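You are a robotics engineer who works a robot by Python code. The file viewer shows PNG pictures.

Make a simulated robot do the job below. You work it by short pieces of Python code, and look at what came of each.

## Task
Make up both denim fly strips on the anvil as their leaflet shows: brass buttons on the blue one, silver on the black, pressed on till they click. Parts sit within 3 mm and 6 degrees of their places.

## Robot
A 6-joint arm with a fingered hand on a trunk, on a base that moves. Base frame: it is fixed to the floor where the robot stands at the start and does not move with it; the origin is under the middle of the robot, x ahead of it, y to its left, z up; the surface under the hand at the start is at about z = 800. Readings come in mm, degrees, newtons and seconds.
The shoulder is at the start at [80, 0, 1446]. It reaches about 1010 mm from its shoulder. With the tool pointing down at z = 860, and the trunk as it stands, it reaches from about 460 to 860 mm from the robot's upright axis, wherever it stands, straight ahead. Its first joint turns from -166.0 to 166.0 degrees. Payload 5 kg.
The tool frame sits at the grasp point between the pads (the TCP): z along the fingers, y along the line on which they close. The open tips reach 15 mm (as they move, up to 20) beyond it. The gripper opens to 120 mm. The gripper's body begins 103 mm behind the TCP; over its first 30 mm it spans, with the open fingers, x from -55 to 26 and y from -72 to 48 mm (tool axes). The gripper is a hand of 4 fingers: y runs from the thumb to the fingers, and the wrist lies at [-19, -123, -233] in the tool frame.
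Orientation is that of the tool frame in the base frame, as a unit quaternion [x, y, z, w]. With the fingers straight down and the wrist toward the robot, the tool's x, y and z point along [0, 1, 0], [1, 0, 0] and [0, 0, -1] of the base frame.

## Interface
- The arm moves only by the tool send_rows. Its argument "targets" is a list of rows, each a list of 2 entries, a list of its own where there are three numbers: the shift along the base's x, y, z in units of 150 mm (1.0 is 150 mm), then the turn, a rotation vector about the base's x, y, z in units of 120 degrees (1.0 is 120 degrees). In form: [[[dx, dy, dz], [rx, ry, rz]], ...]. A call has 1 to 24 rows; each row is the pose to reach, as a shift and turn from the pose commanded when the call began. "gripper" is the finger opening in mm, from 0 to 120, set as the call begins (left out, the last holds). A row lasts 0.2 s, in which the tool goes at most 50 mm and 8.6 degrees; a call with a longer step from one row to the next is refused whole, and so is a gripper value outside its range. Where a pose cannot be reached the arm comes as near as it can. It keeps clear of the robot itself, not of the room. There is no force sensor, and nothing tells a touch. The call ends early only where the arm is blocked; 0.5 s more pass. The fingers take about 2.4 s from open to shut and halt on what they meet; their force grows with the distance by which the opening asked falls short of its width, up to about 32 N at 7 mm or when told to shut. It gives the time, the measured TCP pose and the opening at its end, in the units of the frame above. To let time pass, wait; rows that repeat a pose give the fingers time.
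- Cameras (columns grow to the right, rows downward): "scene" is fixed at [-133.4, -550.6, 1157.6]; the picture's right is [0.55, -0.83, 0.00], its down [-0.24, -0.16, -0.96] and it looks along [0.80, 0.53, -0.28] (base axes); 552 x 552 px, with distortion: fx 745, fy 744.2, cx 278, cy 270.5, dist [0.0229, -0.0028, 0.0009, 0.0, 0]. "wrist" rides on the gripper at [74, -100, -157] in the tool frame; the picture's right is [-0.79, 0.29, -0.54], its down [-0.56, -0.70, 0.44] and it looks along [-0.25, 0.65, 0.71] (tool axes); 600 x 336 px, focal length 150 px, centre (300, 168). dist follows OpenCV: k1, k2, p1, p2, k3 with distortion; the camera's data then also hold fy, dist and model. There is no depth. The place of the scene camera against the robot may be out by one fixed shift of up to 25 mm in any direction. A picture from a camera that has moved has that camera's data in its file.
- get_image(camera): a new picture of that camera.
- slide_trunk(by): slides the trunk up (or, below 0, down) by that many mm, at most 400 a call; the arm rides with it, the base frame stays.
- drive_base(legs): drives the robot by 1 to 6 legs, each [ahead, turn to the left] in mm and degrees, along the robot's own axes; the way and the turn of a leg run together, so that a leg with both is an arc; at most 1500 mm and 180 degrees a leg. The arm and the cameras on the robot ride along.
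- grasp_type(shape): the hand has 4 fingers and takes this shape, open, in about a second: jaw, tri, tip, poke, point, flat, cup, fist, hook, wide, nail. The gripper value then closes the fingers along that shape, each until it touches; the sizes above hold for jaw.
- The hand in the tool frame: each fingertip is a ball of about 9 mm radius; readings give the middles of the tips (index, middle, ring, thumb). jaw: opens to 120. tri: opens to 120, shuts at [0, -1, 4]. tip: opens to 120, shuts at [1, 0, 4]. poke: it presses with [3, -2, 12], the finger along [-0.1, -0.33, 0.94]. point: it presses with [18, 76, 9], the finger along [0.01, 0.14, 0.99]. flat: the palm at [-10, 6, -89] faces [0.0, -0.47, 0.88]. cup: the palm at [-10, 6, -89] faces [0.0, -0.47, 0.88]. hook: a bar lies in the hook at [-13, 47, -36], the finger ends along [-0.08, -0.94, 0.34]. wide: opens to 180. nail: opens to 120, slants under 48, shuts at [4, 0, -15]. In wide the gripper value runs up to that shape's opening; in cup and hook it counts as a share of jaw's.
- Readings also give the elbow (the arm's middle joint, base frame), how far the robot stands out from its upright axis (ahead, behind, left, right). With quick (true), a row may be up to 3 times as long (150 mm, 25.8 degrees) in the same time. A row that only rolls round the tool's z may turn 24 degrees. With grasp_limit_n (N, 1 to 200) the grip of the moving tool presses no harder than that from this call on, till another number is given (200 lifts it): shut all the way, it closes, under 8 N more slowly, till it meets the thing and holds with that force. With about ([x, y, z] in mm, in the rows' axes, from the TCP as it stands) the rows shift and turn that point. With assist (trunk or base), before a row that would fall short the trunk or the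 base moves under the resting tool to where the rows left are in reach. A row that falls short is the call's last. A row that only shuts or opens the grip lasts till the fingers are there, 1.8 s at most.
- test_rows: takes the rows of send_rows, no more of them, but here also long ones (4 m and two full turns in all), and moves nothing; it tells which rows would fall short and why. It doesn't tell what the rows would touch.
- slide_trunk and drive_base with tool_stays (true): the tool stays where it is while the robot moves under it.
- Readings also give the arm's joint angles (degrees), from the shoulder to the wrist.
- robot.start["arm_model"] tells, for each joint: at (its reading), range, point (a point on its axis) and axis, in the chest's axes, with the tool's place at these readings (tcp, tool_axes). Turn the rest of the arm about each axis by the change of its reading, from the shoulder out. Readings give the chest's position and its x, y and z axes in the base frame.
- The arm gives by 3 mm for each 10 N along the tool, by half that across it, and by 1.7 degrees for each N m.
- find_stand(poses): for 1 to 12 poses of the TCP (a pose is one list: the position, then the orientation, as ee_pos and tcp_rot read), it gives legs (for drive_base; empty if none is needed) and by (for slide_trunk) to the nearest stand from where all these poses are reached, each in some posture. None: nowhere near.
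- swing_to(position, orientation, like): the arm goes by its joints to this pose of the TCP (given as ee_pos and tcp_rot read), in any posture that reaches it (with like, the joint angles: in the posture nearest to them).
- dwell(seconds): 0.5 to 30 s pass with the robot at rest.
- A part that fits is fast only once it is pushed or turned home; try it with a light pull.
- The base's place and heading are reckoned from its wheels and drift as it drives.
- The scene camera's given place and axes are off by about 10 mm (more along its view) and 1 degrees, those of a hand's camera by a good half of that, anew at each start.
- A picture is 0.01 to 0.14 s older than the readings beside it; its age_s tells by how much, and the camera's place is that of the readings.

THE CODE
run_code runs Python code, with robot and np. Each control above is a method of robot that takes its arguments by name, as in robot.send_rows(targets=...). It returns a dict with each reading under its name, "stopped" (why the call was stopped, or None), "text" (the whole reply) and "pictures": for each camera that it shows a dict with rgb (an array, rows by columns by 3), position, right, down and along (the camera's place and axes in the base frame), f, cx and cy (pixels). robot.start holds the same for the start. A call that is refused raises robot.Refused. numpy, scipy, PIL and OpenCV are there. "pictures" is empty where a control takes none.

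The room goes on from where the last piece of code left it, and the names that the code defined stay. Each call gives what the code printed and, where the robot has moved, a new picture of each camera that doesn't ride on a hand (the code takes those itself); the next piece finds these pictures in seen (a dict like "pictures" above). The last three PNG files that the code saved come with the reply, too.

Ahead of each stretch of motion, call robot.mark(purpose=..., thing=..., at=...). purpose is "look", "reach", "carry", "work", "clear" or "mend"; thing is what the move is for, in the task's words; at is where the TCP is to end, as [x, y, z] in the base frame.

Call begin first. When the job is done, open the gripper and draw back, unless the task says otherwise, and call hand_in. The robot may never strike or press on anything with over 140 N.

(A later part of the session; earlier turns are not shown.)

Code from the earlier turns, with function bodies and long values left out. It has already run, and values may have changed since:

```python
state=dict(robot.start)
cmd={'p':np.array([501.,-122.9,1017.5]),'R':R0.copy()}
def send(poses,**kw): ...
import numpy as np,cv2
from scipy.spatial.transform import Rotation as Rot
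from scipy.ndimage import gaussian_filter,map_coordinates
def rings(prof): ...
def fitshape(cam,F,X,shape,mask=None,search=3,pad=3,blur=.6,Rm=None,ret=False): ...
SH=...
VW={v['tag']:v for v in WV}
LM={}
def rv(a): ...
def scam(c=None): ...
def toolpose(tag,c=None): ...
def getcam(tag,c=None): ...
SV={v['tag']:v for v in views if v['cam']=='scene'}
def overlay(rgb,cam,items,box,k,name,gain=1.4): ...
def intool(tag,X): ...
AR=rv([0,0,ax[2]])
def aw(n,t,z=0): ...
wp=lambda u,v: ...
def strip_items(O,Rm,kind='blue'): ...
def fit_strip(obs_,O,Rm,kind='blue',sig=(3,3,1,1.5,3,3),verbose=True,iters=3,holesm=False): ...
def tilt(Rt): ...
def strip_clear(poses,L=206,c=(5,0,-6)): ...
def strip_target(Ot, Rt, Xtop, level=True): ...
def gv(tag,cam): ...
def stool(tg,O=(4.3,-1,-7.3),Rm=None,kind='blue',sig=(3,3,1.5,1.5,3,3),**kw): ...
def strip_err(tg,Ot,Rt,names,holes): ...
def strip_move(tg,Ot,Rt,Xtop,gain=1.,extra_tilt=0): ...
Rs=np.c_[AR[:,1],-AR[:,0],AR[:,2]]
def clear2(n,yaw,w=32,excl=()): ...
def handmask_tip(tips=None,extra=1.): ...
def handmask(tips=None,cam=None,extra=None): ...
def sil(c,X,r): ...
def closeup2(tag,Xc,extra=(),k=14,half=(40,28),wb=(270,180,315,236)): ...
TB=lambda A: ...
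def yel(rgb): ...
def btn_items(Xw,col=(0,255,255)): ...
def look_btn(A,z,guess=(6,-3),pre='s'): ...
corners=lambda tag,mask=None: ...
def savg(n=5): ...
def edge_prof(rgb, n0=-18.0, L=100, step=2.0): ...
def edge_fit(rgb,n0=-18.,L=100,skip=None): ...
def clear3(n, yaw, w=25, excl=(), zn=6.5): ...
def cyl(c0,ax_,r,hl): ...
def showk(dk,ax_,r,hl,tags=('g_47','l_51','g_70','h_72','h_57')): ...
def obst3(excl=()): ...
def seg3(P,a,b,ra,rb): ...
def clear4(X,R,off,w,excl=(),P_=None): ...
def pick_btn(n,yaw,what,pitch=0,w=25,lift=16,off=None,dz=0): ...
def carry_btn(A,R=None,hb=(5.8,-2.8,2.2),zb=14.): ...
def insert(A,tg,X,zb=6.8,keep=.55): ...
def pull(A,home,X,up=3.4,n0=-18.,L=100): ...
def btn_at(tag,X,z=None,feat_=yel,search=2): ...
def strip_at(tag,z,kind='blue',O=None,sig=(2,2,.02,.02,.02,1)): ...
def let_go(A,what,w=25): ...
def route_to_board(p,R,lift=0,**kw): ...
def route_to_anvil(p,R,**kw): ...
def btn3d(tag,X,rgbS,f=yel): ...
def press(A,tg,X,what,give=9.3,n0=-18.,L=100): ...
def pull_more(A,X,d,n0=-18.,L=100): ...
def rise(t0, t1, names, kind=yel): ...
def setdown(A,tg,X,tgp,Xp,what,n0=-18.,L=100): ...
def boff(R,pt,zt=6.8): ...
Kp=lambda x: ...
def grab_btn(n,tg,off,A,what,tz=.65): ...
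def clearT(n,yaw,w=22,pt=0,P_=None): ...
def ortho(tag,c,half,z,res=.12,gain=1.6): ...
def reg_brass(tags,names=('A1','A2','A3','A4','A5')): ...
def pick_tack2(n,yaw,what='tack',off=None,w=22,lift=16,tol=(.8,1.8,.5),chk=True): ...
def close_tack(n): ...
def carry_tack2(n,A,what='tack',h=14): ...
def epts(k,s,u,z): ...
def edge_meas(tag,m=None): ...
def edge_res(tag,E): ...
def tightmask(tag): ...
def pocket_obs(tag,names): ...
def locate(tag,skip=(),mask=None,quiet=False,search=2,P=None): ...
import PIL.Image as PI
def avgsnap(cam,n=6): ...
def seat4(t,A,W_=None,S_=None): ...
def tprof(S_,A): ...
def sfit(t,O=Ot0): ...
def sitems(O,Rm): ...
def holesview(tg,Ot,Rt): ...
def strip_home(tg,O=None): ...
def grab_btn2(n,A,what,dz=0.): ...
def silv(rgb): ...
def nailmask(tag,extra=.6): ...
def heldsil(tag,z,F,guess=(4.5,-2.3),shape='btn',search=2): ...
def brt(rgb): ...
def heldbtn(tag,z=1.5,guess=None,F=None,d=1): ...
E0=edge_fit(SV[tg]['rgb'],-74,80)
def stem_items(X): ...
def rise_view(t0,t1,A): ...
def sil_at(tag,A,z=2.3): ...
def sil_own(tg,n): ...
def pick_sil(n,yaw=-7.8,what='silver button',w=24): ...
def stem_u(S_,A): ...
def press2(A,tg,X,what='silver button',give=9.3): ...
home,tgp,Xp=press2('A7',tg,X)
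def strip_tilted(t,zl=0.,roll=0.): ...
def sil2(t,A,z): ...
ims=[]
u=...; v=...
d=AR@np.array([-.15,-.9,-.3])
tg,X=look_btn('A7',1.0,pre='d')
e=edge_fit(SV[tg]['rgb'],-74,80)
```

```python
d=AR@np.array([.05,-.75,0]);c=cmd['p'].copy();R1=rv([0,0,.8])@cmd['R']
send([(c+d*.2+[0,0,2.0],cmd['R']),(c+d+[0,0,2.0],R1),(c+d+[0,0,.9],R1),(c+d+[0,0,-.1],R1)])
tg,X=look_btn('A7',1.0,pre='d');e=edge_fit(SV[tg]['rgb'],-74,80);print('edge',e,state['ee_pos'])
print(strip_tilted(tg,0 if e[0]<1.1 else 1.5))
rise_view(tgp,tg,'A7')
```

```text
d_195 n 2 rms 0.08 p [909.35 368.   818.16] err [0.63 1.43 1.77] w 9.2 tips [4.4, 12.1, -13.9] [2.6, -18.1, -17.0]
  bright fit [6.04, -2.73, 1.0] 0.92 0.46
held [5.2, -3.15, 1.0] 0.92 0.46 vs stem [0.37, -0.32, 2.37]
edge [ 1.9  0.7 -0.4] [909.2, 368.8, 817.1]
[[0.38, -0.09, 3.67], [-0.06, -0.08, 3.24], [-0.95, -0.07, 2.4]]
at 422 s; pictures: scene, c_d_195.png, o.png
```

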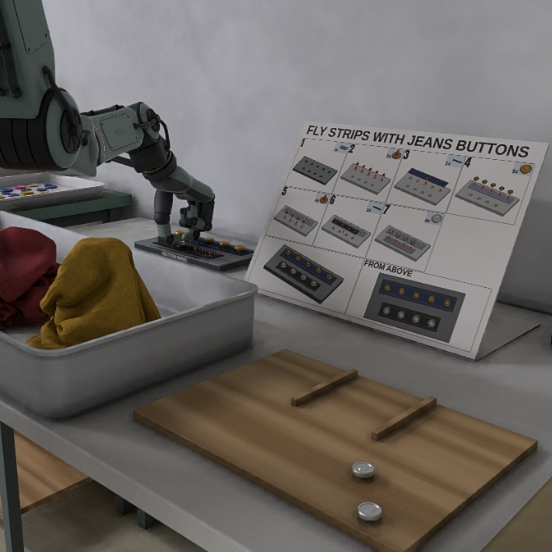

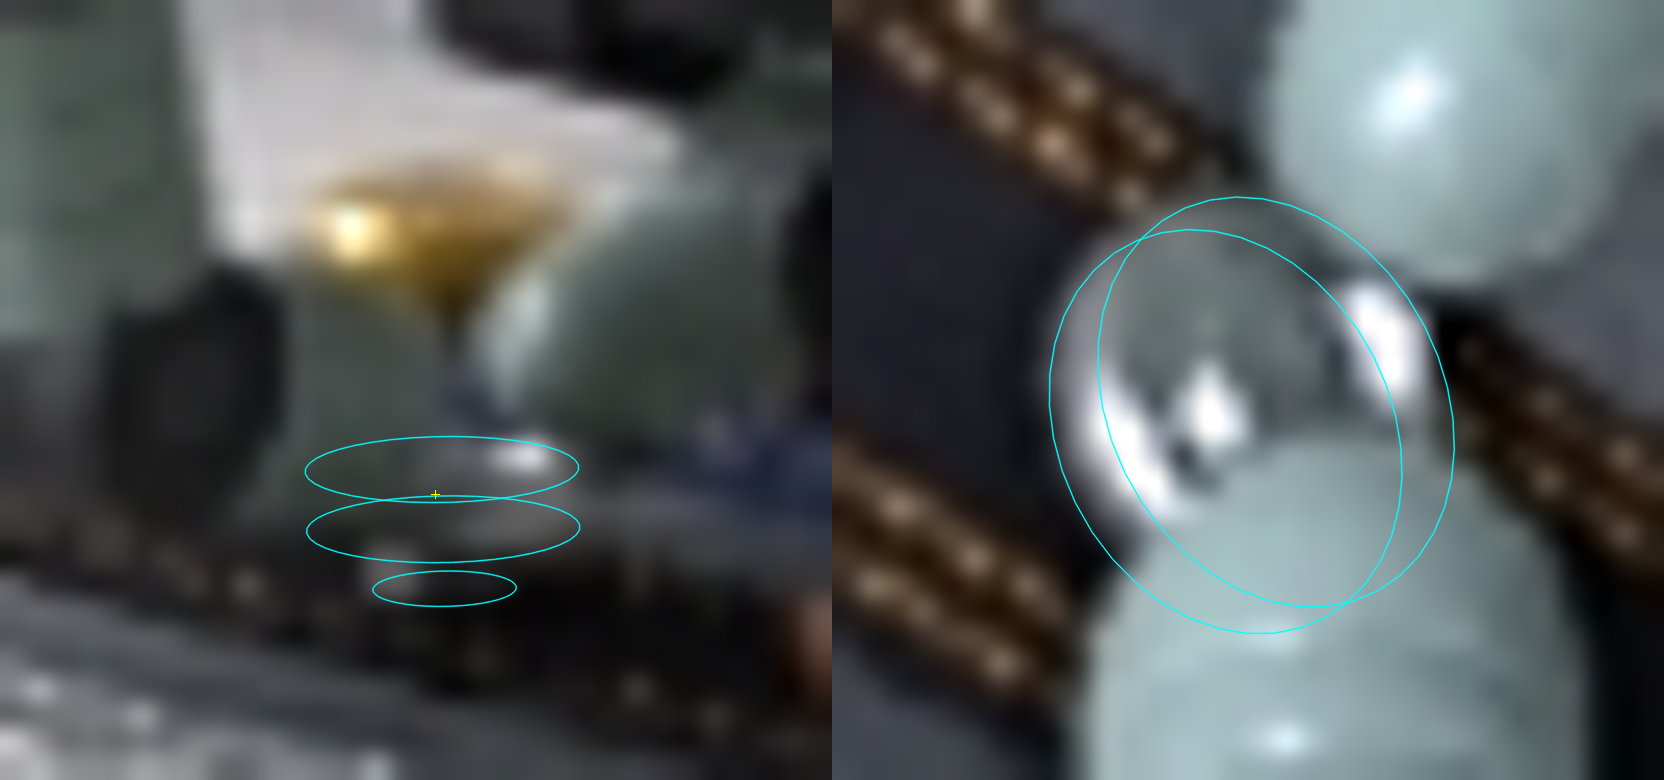

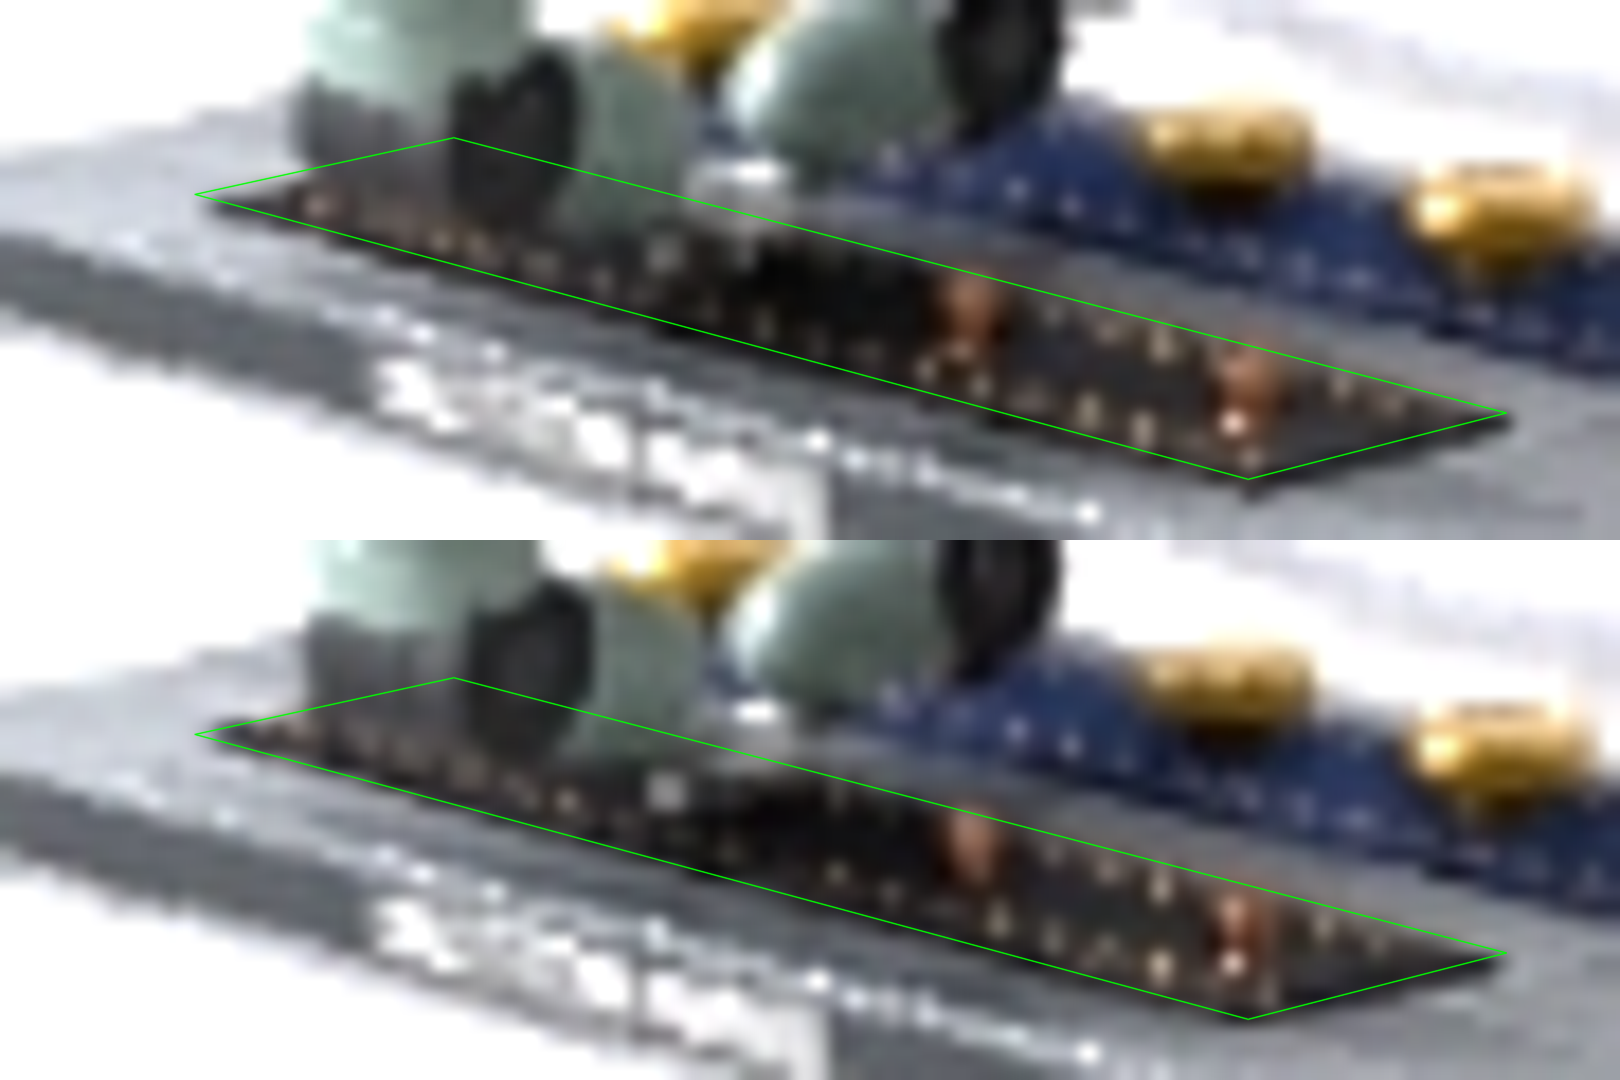

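```python
d=AR@np.array([-.35,-1.15,0]);c=cmd['p'].copy();R1=cmd['R']
send([(c+d*.3+[0,0,1.9],R1),(c+d+[0,0,1.9],R1),(c+d+[0,0,1.0],R1),(c+d+[0,0,.2],R1)])
tg,X=look_btn('A7',1.0,pre='d');e=edge_fit(SV[tg]['rgb'],-74,80);print('edge',e,state['ee_pos'])
print(strip_tilted(tg,0 if e[0]<1.1 else 1.5),sil2(tg,'A6',2.3 if e[0]<1.1 else 3.8))
rise_view(tgp,tg,'A7')
```

```text
d_196 n 2 rms 0.08 p [908.61 366.96 818.43] err [0.39 1.48 1.83] w 8.4 tips [4.4, 12.1, -13.9] [3.6, -18.2, -15.8]
  bright fit [5.9, -3.12, 1.0] 0.91 0.41
held [5.2, -3.15, 1.0] 0.91 0.41 vs stem [-0.22, -1.45, 2.63]
edge [ 1.4  0.3 -0.7] [908.7, 366.9, 817.7]
[[0.04, -0.4, 3.66], [-0.5, -0.39, 3.24], [-1.59, -0.38, 2.39]] ([-0.2, -0.15, 3.8], np.float64(0.82))
at 426 s; pictures: scene, c_d_196.png, o.png
```

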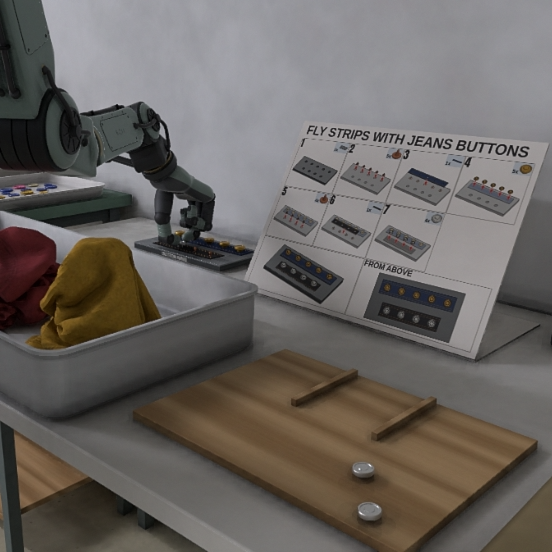

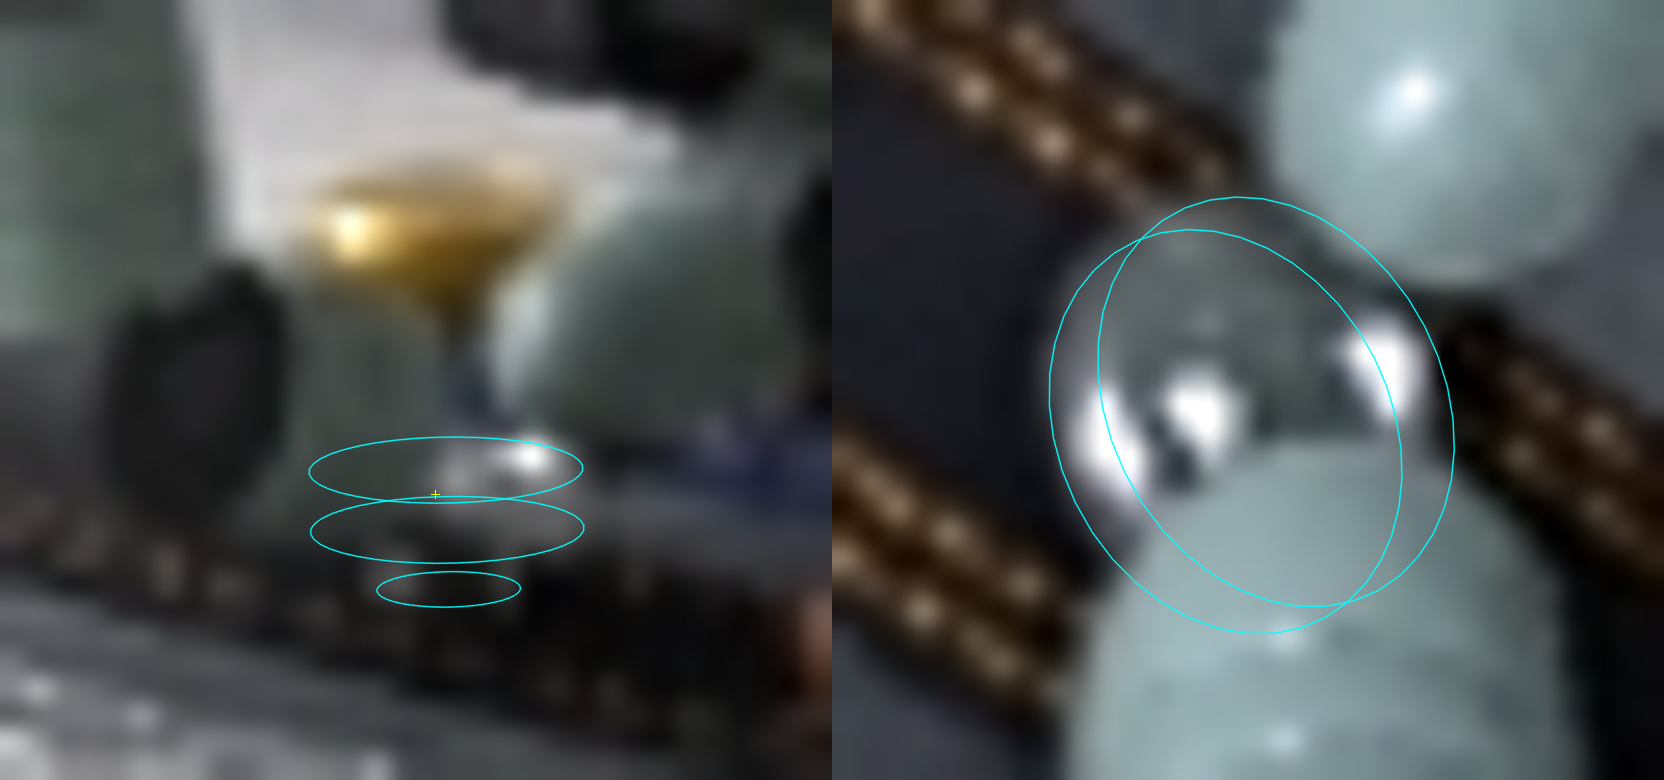

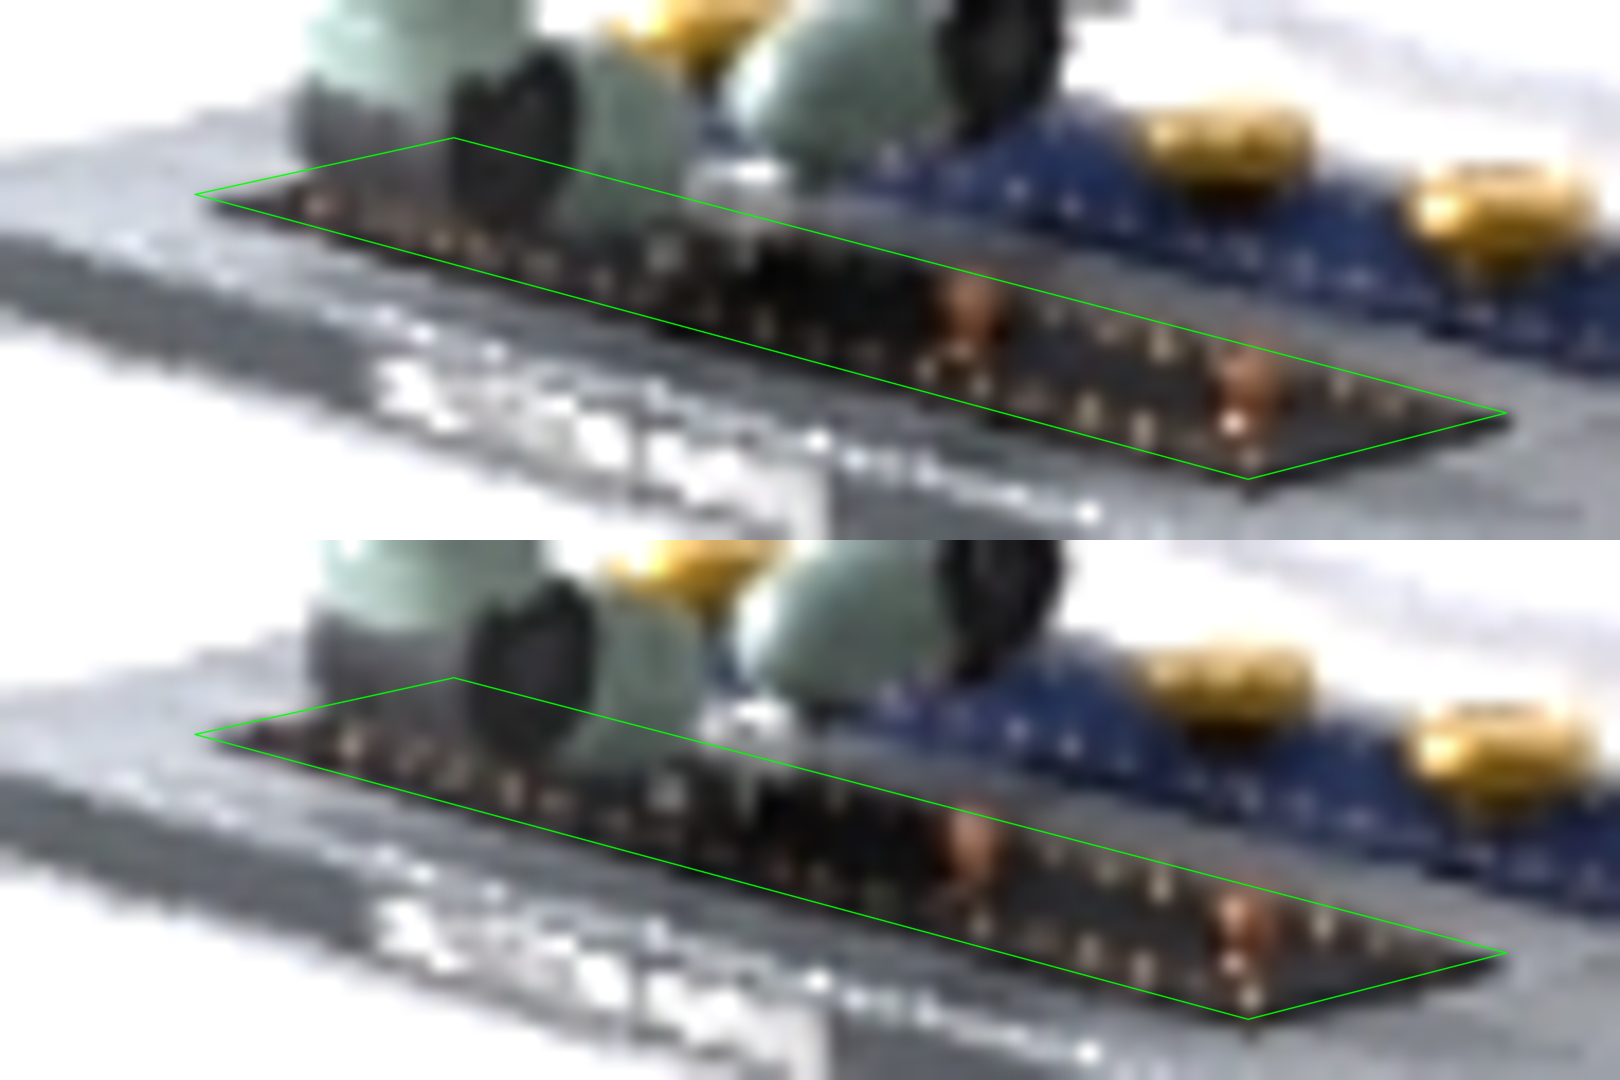

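```python
tg=let_go('A7','silver button',w=24)
S_=savg(6);e=edge_fit(S_,-74,80);print('edge',e,'before',E0)
zl=0 if e[0]<1.0 else 1.5
print(strip_tilted(tg,zl),sil2(tg,'A6',2.3+zl),sil_at(tg,'A7',2.3+zl*.7))
overlay(VW[tg]['rgb'],getcam(tg),strip_items(aw(-56,0,2.2),Rs,'black')[:1]+btn_items(LM['A6']+[0,0,2.3])[:2]+btn_items(LM['A7']+[0,0,2.3])[:2],(235,150,330,230),13,'b.png',1.8)
rise_view('h_186',tg,'A7')
```

```text
edge [ 1.1  0.  -1.1] before [ 0.2 -0.3 -0.8]
[[-0.14, -0.39, 3.66], [-0.76, -0.39, 3.24], [-2.0, -0.37, 2.39]] ([-0.61, -0.05, 3.8], np.float64(0.8)) (array([-1.9, -0.1,  3.4]), np.float64(0.86), np.float64(0.82))
at 428 s; pictures: scene, b.png, o.png
```

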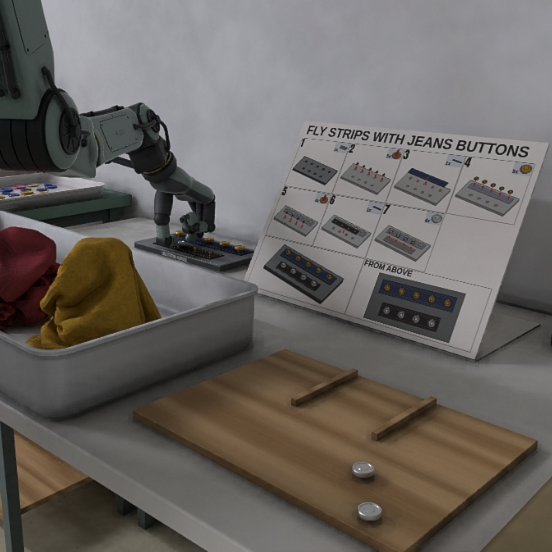

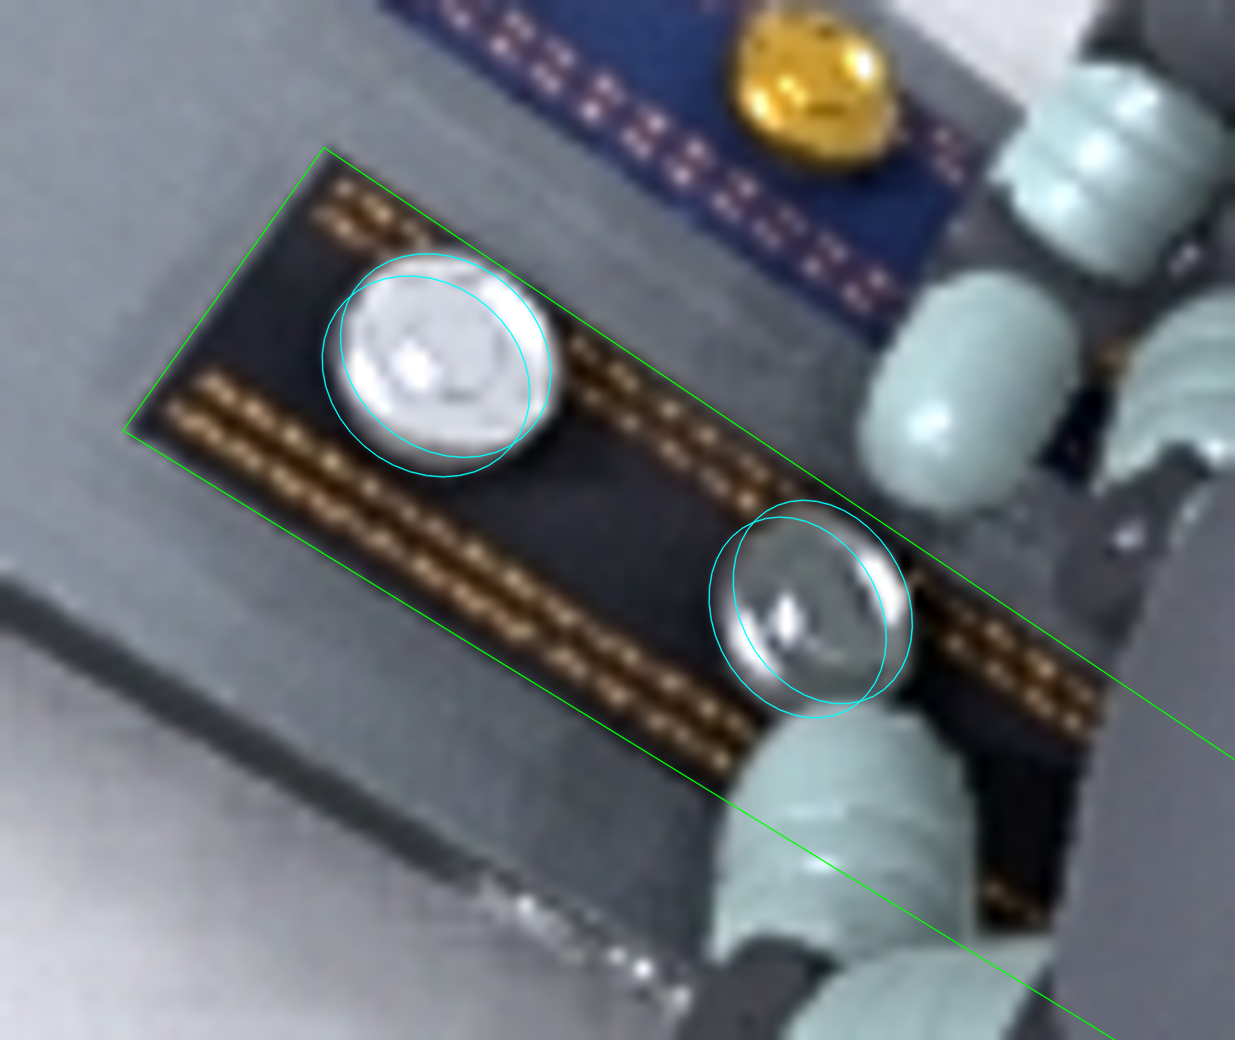

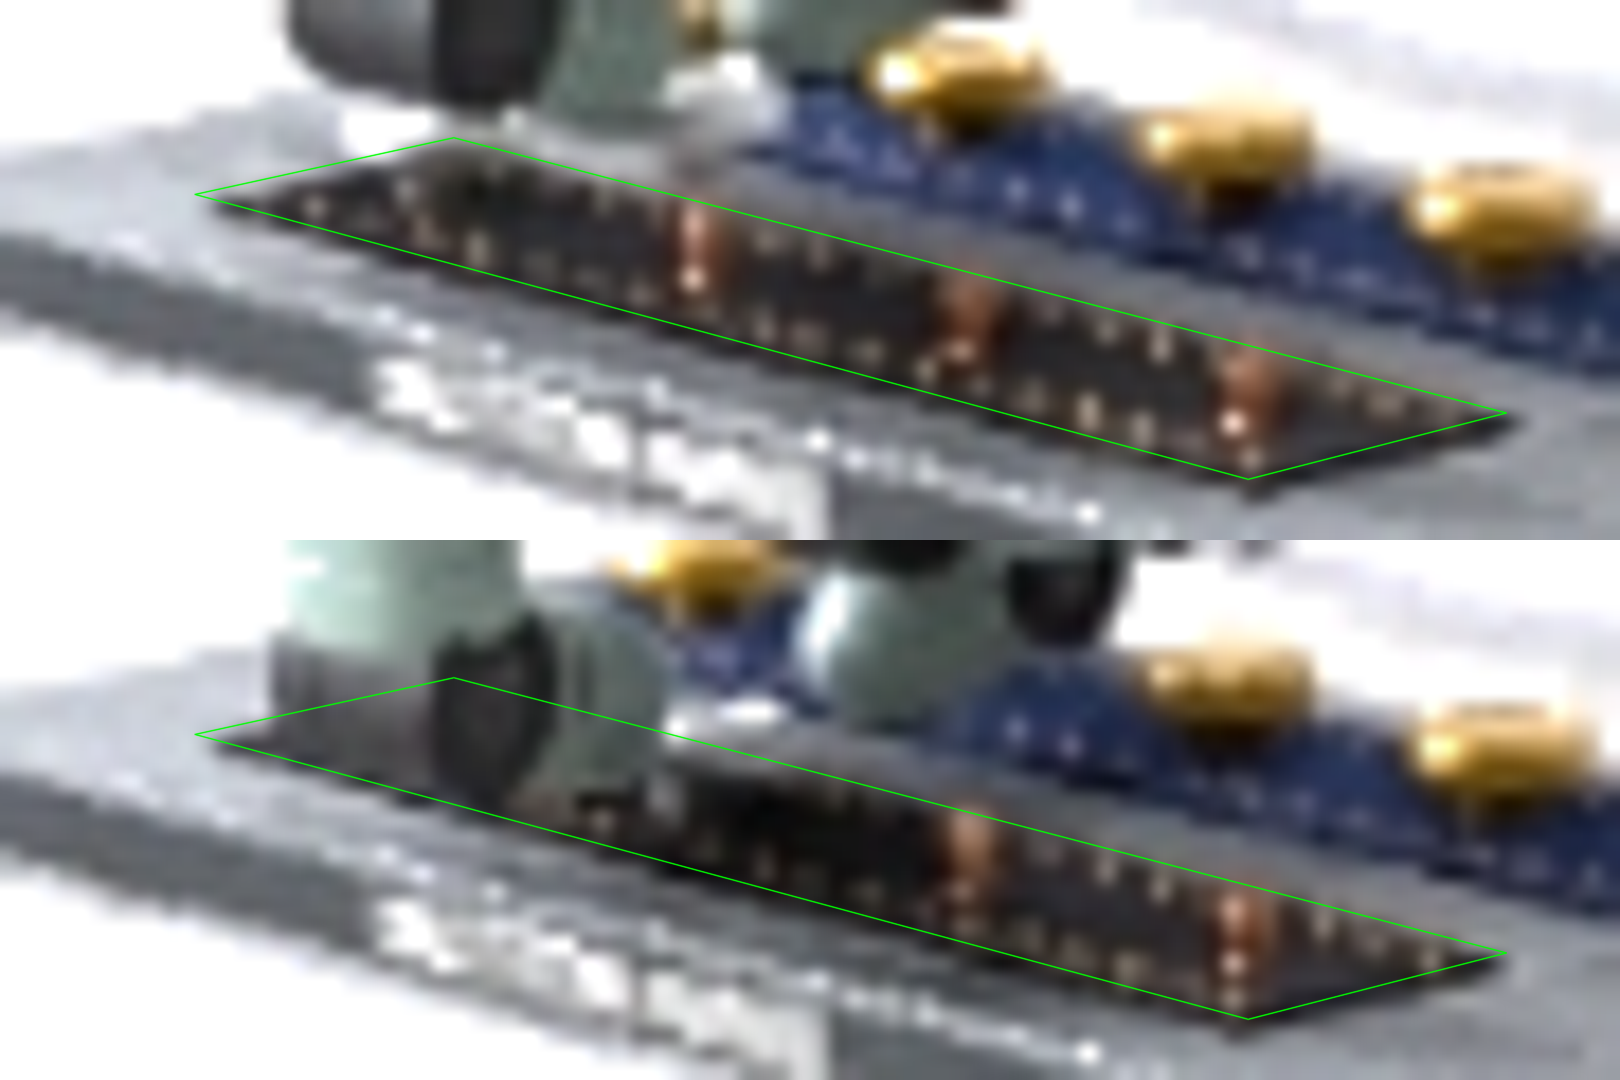

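```python
S_=savg(10)
import matplotlib
matplotlib.use('Agg');import matplotlib.pyplot as plt
fig,axs=plt.subplots(2,1,figsize=(13,9))
for lab,I in(('h_186 flat',SV['h_186']['rgb']),('p_190 flat',SV['p_190']['rgb']),('d_193 rim',SV['d_193']['rgb']),('d_196',SV['d_196']['rgb']),('now',S_)):
    e=edge_prof(I,-74,80,1.);ok=np.isfinite(e[:,1]);axs[0].plot(e[ok,0],gaussian_filter(e[ok,1],2.5),label=lab)
axs[0].legend();axs[0].grid();axs[0].invert_xaxis()
u,v=scam().proj(aw(-65,62,2)).astype(int)
axs[1].imshow(np.hstack([overlay(I,scam(),[],(u-14,v-8,u+14,v+10),14,None,2.) for I in(SV['h_186']['rgb'],S_,SV['d_193']['rgb'])]))
fig.tight_layout();fig.savefig('o.png');plt.close(fig)
print(strip_tilted(tg,0),sil2(tg,'A6',2.3))
```

```text
Traceback (most recent call last):
  File "code259", line 3, in <module>
    import matplotlib
ModuleNotFoundError: No module named 'matplotlib'
at 428 s; pictures: none, as the robot has not moved
```

```python
for lab,I in(('h_186 flat',SV['h_186']['rgb']),('p_190 flat',SV['p_190']['rgb']),('d_193 rim',SV['d_193']['rgb']),('d_196',SV['d_196']['rgb']),('now',S_)):
    e=edge_prof(I,-74,80,1.);print('%-11s'%lab,[round(float(np.nanmean(e[(e[:,0]<=a)&(e[:,0]>a-16),1])),2) for a in range(78,-70,-16)])
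u,v=scam().proj(aw(-65,62,2)).astype(int)
PI.fromarray(np.vstack([overlay(I,scam(),[],(u-16,v-6,u+34,v+12),24,None,2.) for I in(SV['h_186']['rgb'],S_,SV['d_193']['rgb'])])).save('o.png')
print(strip_tilted(tg,0),sil2(tg,'A6',2.3))
```

```text
h_186 flat  [0.42, 0.06, -0.2, -0.2, -0.25, -0.51, -0.17, -0.16, -0.97, -0.35]
p_190 flat  [0.5, 0.3, 0.12, -0.03, -0.36, -0.31, 0.02, -1.11, -0.99, -0.35]
d_193 rim   [1.66, 1.77, 1.27, 1.18, 0.46, 0.7, 0.4, 0.3, -0.72, -0.26]
d_196       [1.22, 1.34, 0.75, 0.61, 0.14, 0.23, 0.3, -0.22, -0.97, -0.32]
now         [0.74, 0.65, 0.65, 0.62, 0.08, -0.17, 0.22, -1.43, -1.21, -0.74]
[[0.72, -0.41, 2.17], [-0.1, -0.4, 2.18], [-1.74, -0.38, 2.2]] ([0.42, -0.23, 2.3], np.float64(0.81))
at 428 s; pictures: o.png
```

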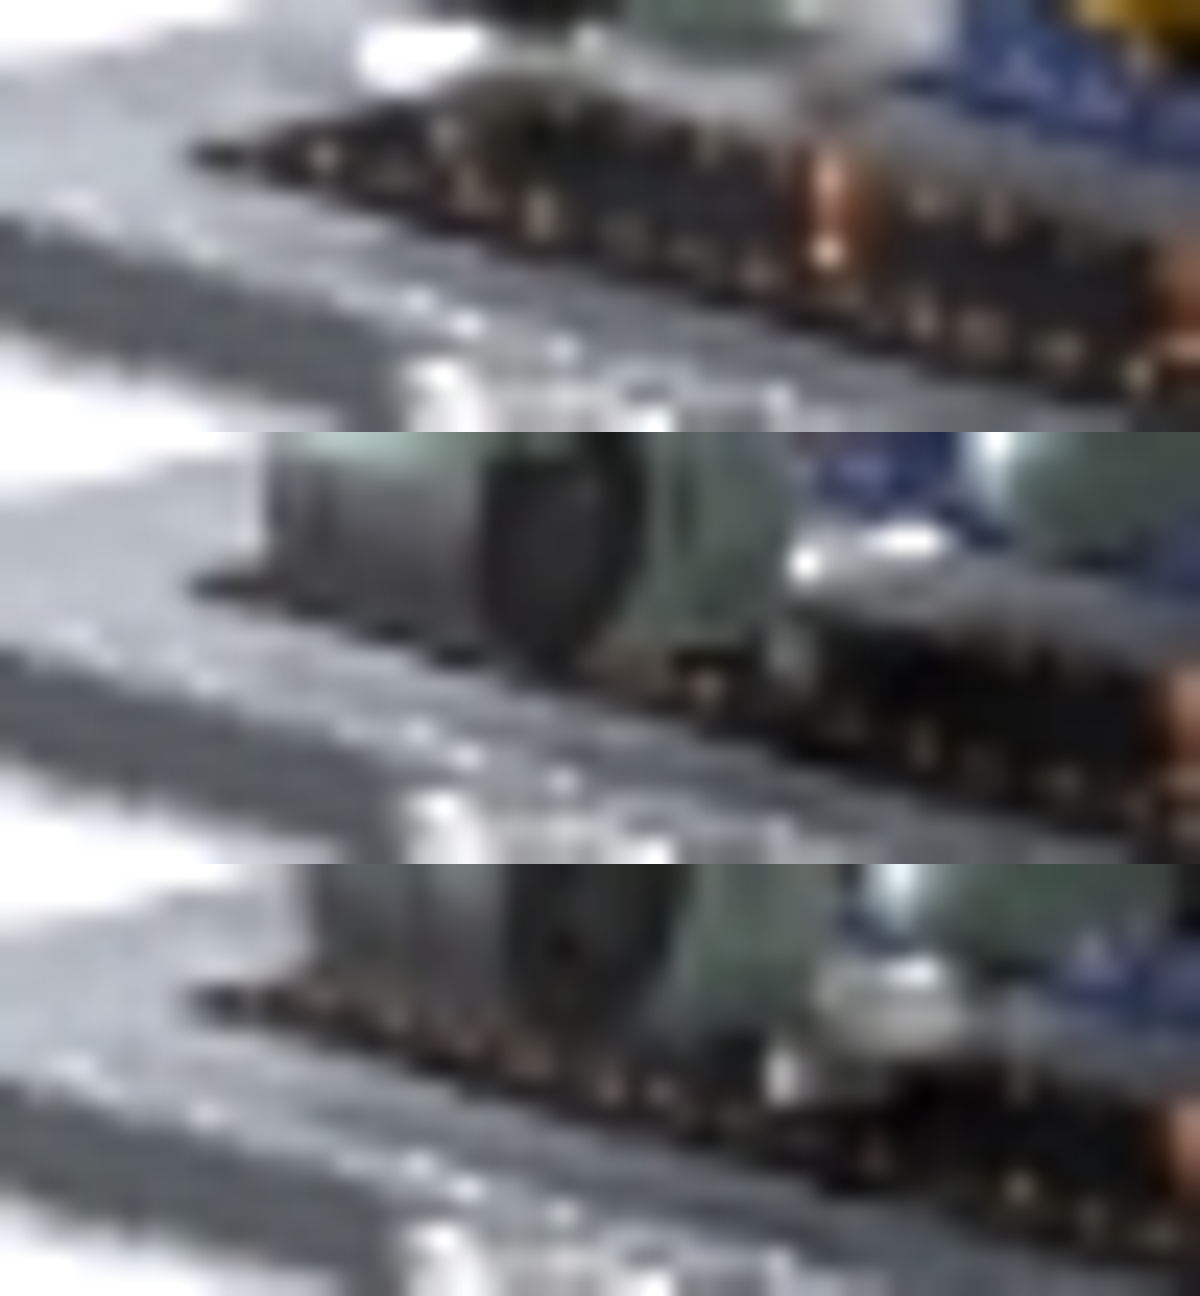

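```python
tg,Y,off=pick_sil('V4',yaw=-12)
```

```text
V4 scene offset px [0.13, -0.03]
24 rows; joint 2 min -13.3
V4h_198 n 1 rms 0.03 p [ 346.24 -319.98  823.87] err [-1.24  0.08 -0.57] w 24.9 tips [3.8, 21.2, -14.3] [2.5, -21.8, -16.3]
['V1'] [346.1, -320.2, 822.7]
  own fit [-0.19, 0.82, 0.0] 0.98 0.69
in tool [ 5.  -0.7 13.7]
s_199 n 1 rms 0.02 p [ 348.67 -319.3   811.28] err [0.38 0.2  0.13] w 24.9 tips [3.8, 21.2, -14.3] [2.5, -21.8, -16.3]
   off by [-0.24, -1.38, 0.34]
  own fit [0.33, 0.6, 0.0] 0.96 0.66
in tool [ 3.8 -2.3  1.1] ['V1'] [349.0, -319.9, 811.1]
at 434 s; pictures: scene, c_s_199.png
```

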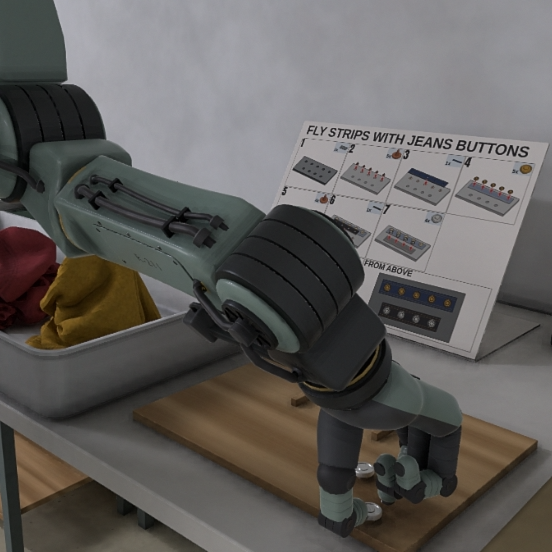

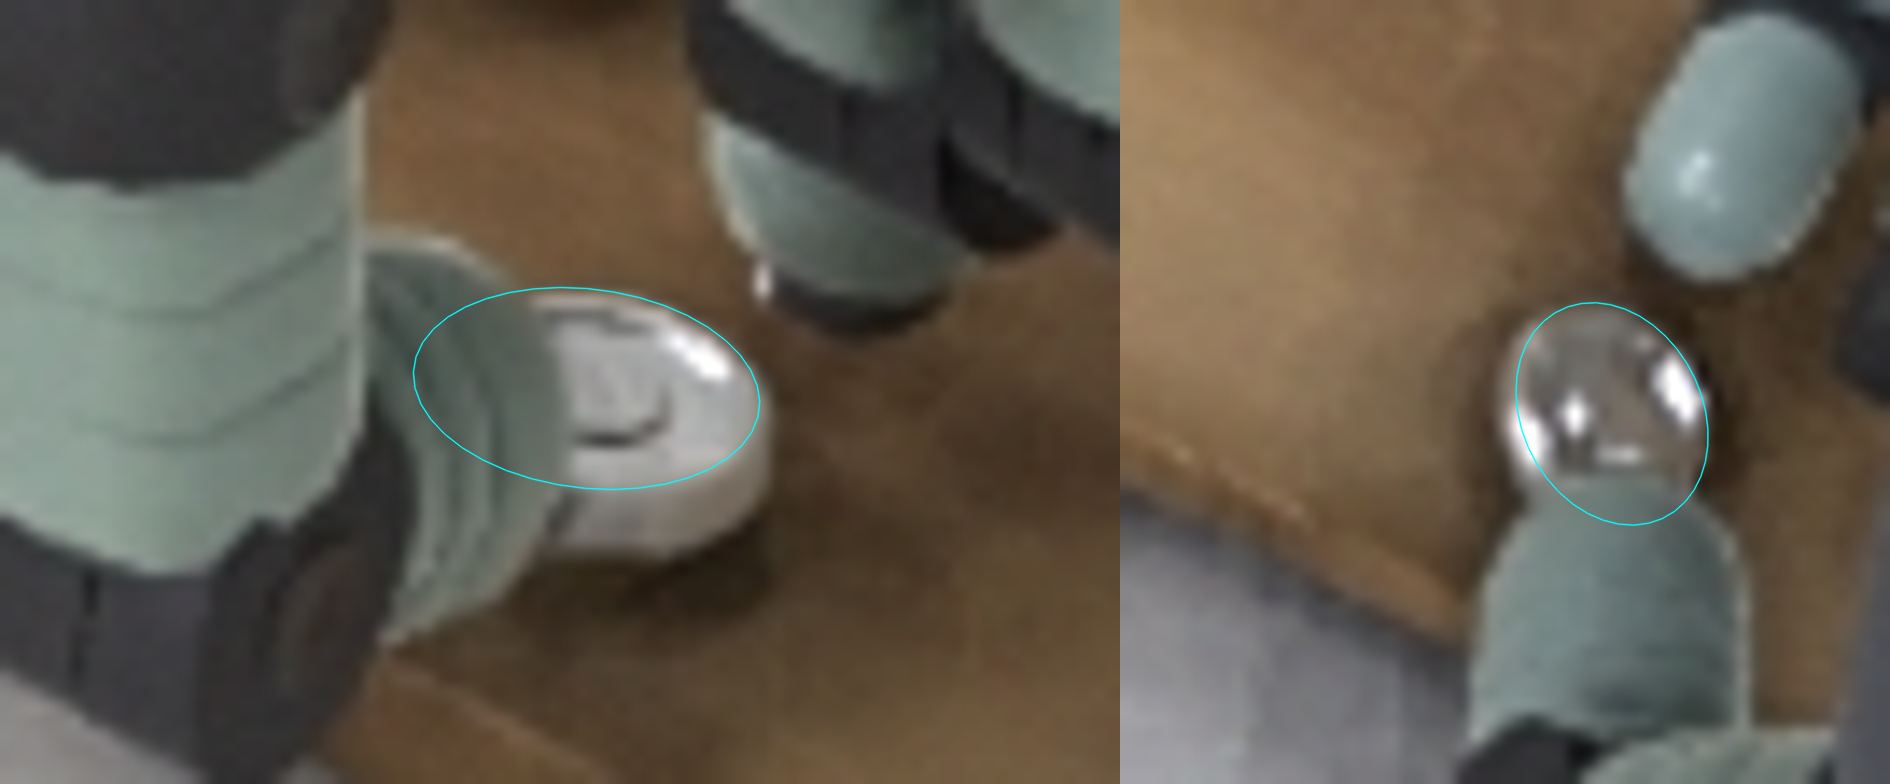

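```python
LM['V4']=Y.copy()
HB,tg=grab_btn2('V4','A8','silver button',dz=-.2)
print(heldsil(tg,HB[2],silv(VW[tg]['rgb'])),heldsil(tg,1.,silv(avgsnap('wrist',4))))
S_=savg(10)
for A in('A8','A9'): print(A,stem_u(S_,A))
```

```text
g_200 n 1 rms 0.04 p [ 348.23 -319.5   811.1 ] err [-0.06 -0.    0.15] w 12.7 tips [4.9, 12.4, -14.9] [2.8, -18.8, -17.6]
button in tool [4.04, -1.93, 0.96] [348.9, -319.3, 811.5]
l_201 n 1 rms 0.01 p [ 347.02 -320.2   832.61] err [-1.27 -0.71  0.66] w 10.6 tips [5.1, 12.4, -14.4] [2.8, -18.8, -17.6]
(array([ 3.1, -4.2,  1. ]), 0.97, 0.36) (array([ 3.1, -4.1,  1. ]), 0.98, 0.36)
code244:9: RuntimeWarning: invalid value encountered in scalar divide
  u,v=scam().proj(X+[0,0,z]);du=np.arange(-3,3.01,.1);g=map_coordinates(f,[v+0*du,u+du],order=3);g=np.clip(g-np.minimum(g[0],g[-1])-3,0,None);out.append(round(float(g@du/g.sum()),2))
A8 [nan, nan, nan]
A9 [nan, nan, nan]
at 436 s; pictures: scene, c_g_200.png, c_l_201.png
```

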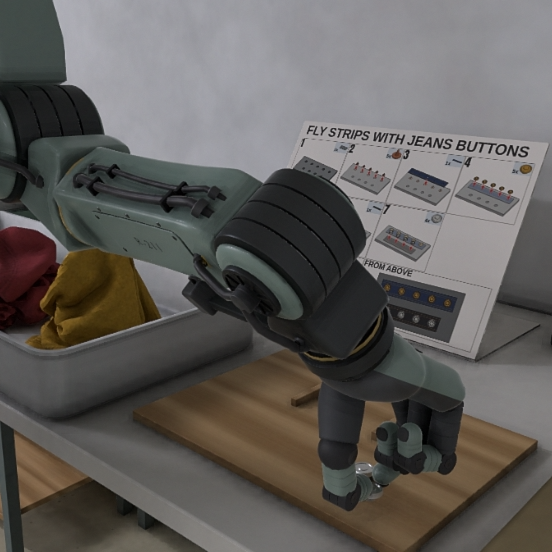

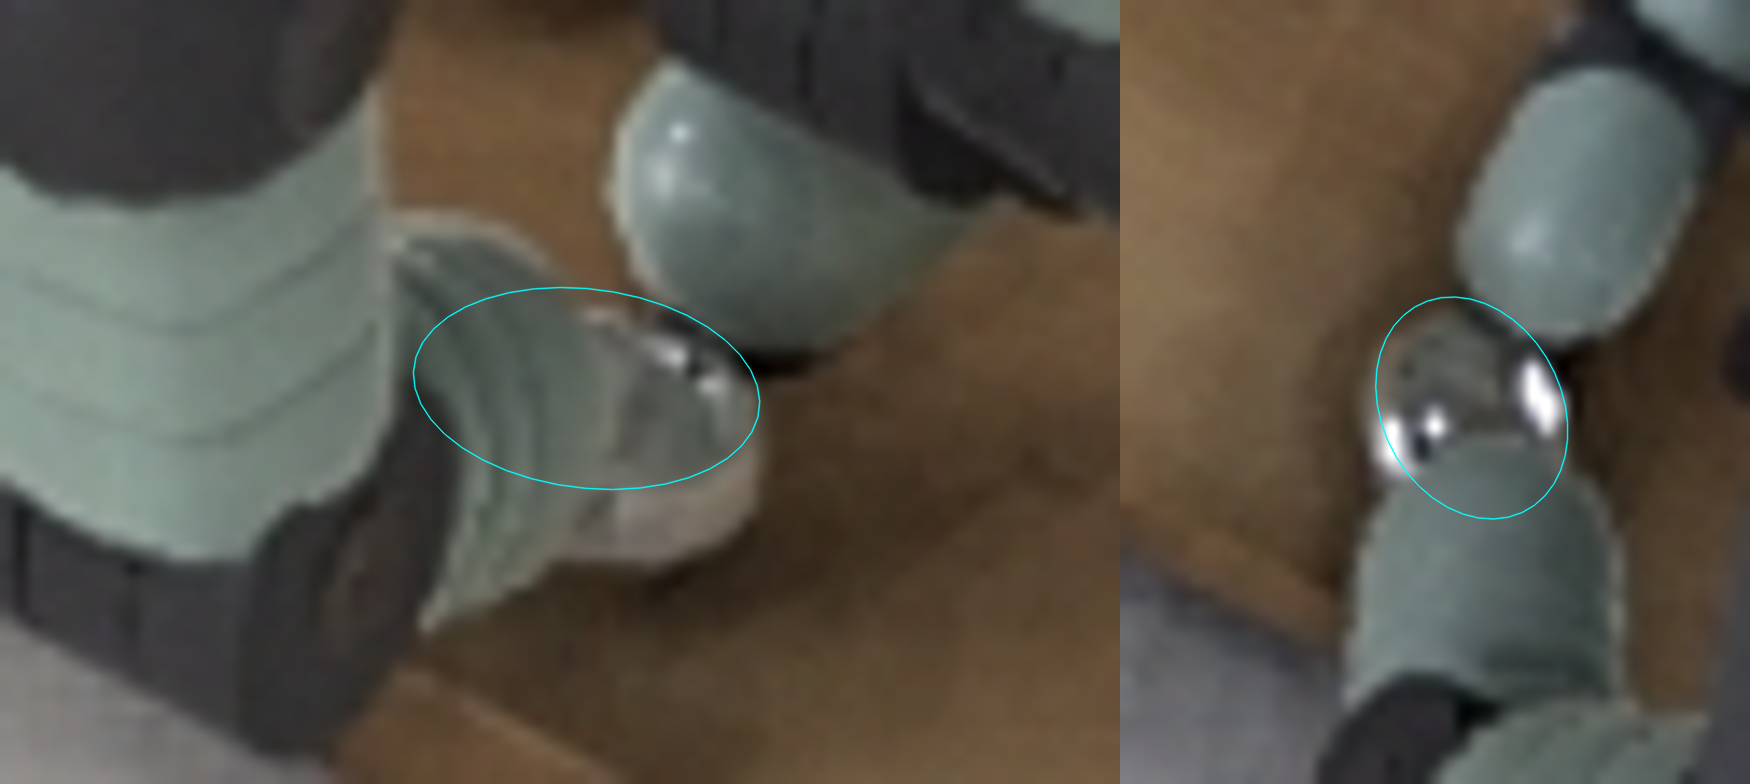

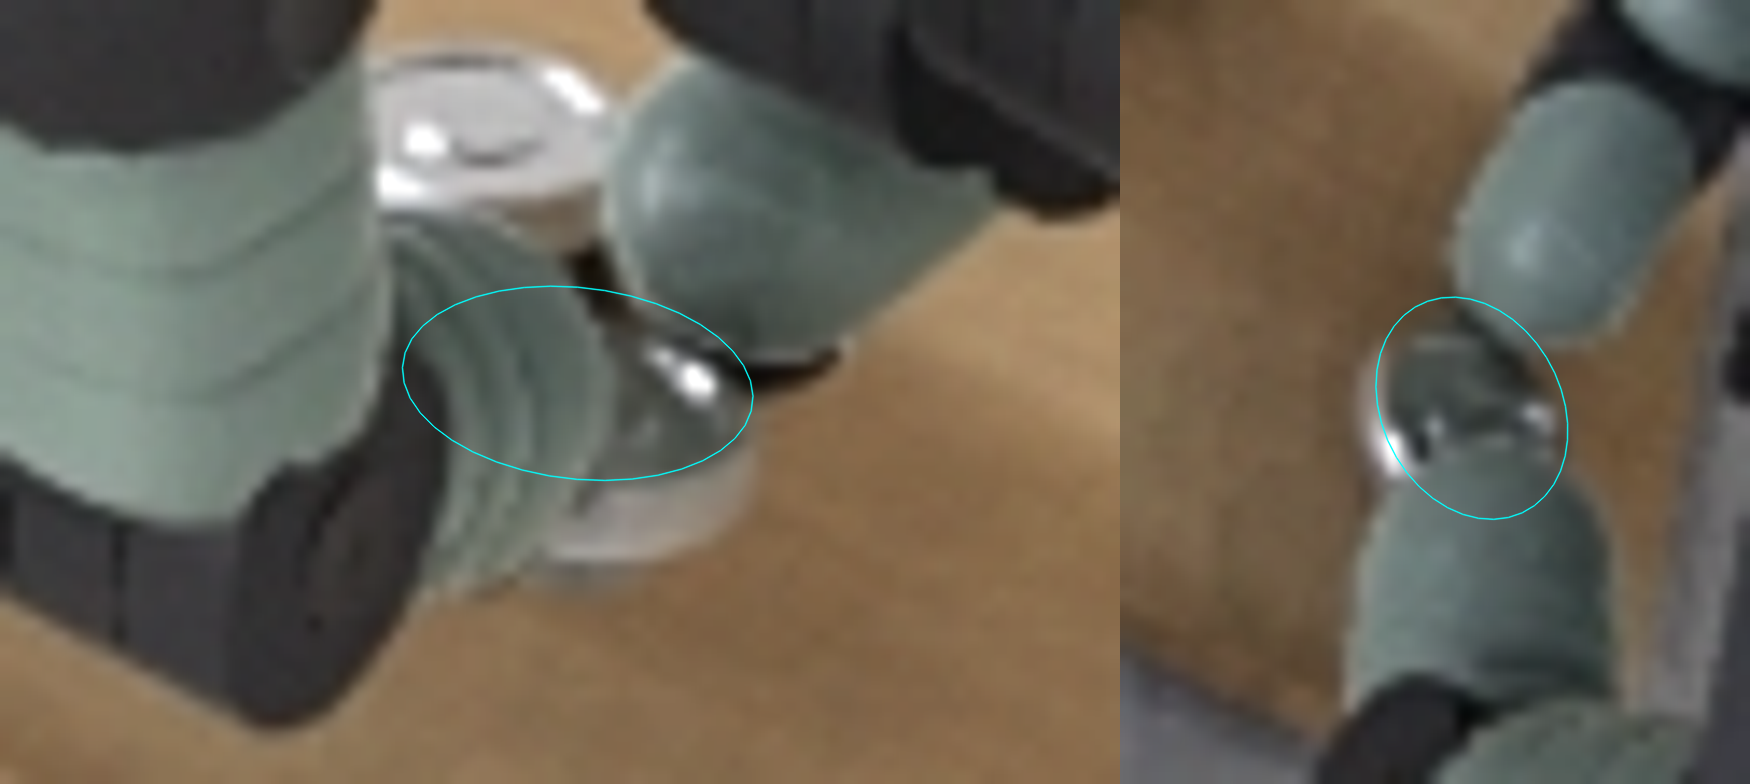

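```python
Wv=avgsnap('wrist',6);S_=savg(8)
def bitems(t,Xt,tilt_=(0,0,0),col=(0,255,255)):
    p,R=toolpose(t);Rb=rv(tilt_);c0=np.array(Xt)+[0,0,-7]
    return [(p+(c0+(rings([(r_,0)])+[0,0,7-z])@Rb.T)@R.T,col) for z,r_ in((9.7,9.9),(5.2,9.9),(0,4.5))]
rows_=[]
for t,W_,Si in(('s_199',VW['s_199']['rgb'],SV['s_199']['rgb']),('g_200',VW['g_200']['rgb'],SV['g_200']['rgb']),('l_201',Wv,S_)):
    Xt=intool(t,LM['V4']) if t=='s_199' else np.array([3.7,-3.1,1.0]);it=bitems(t,Xt);p,R=toolpose(t);u,v=scam().proj(p+R@(Xt+[0,0,-6])).astype(int)
    rows_.append(np.hstack([overlay(Si,scam(),it,(u-20,v-15,u+20,v+15),15,None,1.7),overlay(Si,scam(),[],(u-20,v-15,u+20,v+15),15,None,1.7),overlay(W_,getcam(t),it[:2],(284,184,314,214),15,None,2.)]))
PI.fromarray(np.vstack(rows_)).save('b.png')
```

```text
at 436 s; pictures: b.png
```

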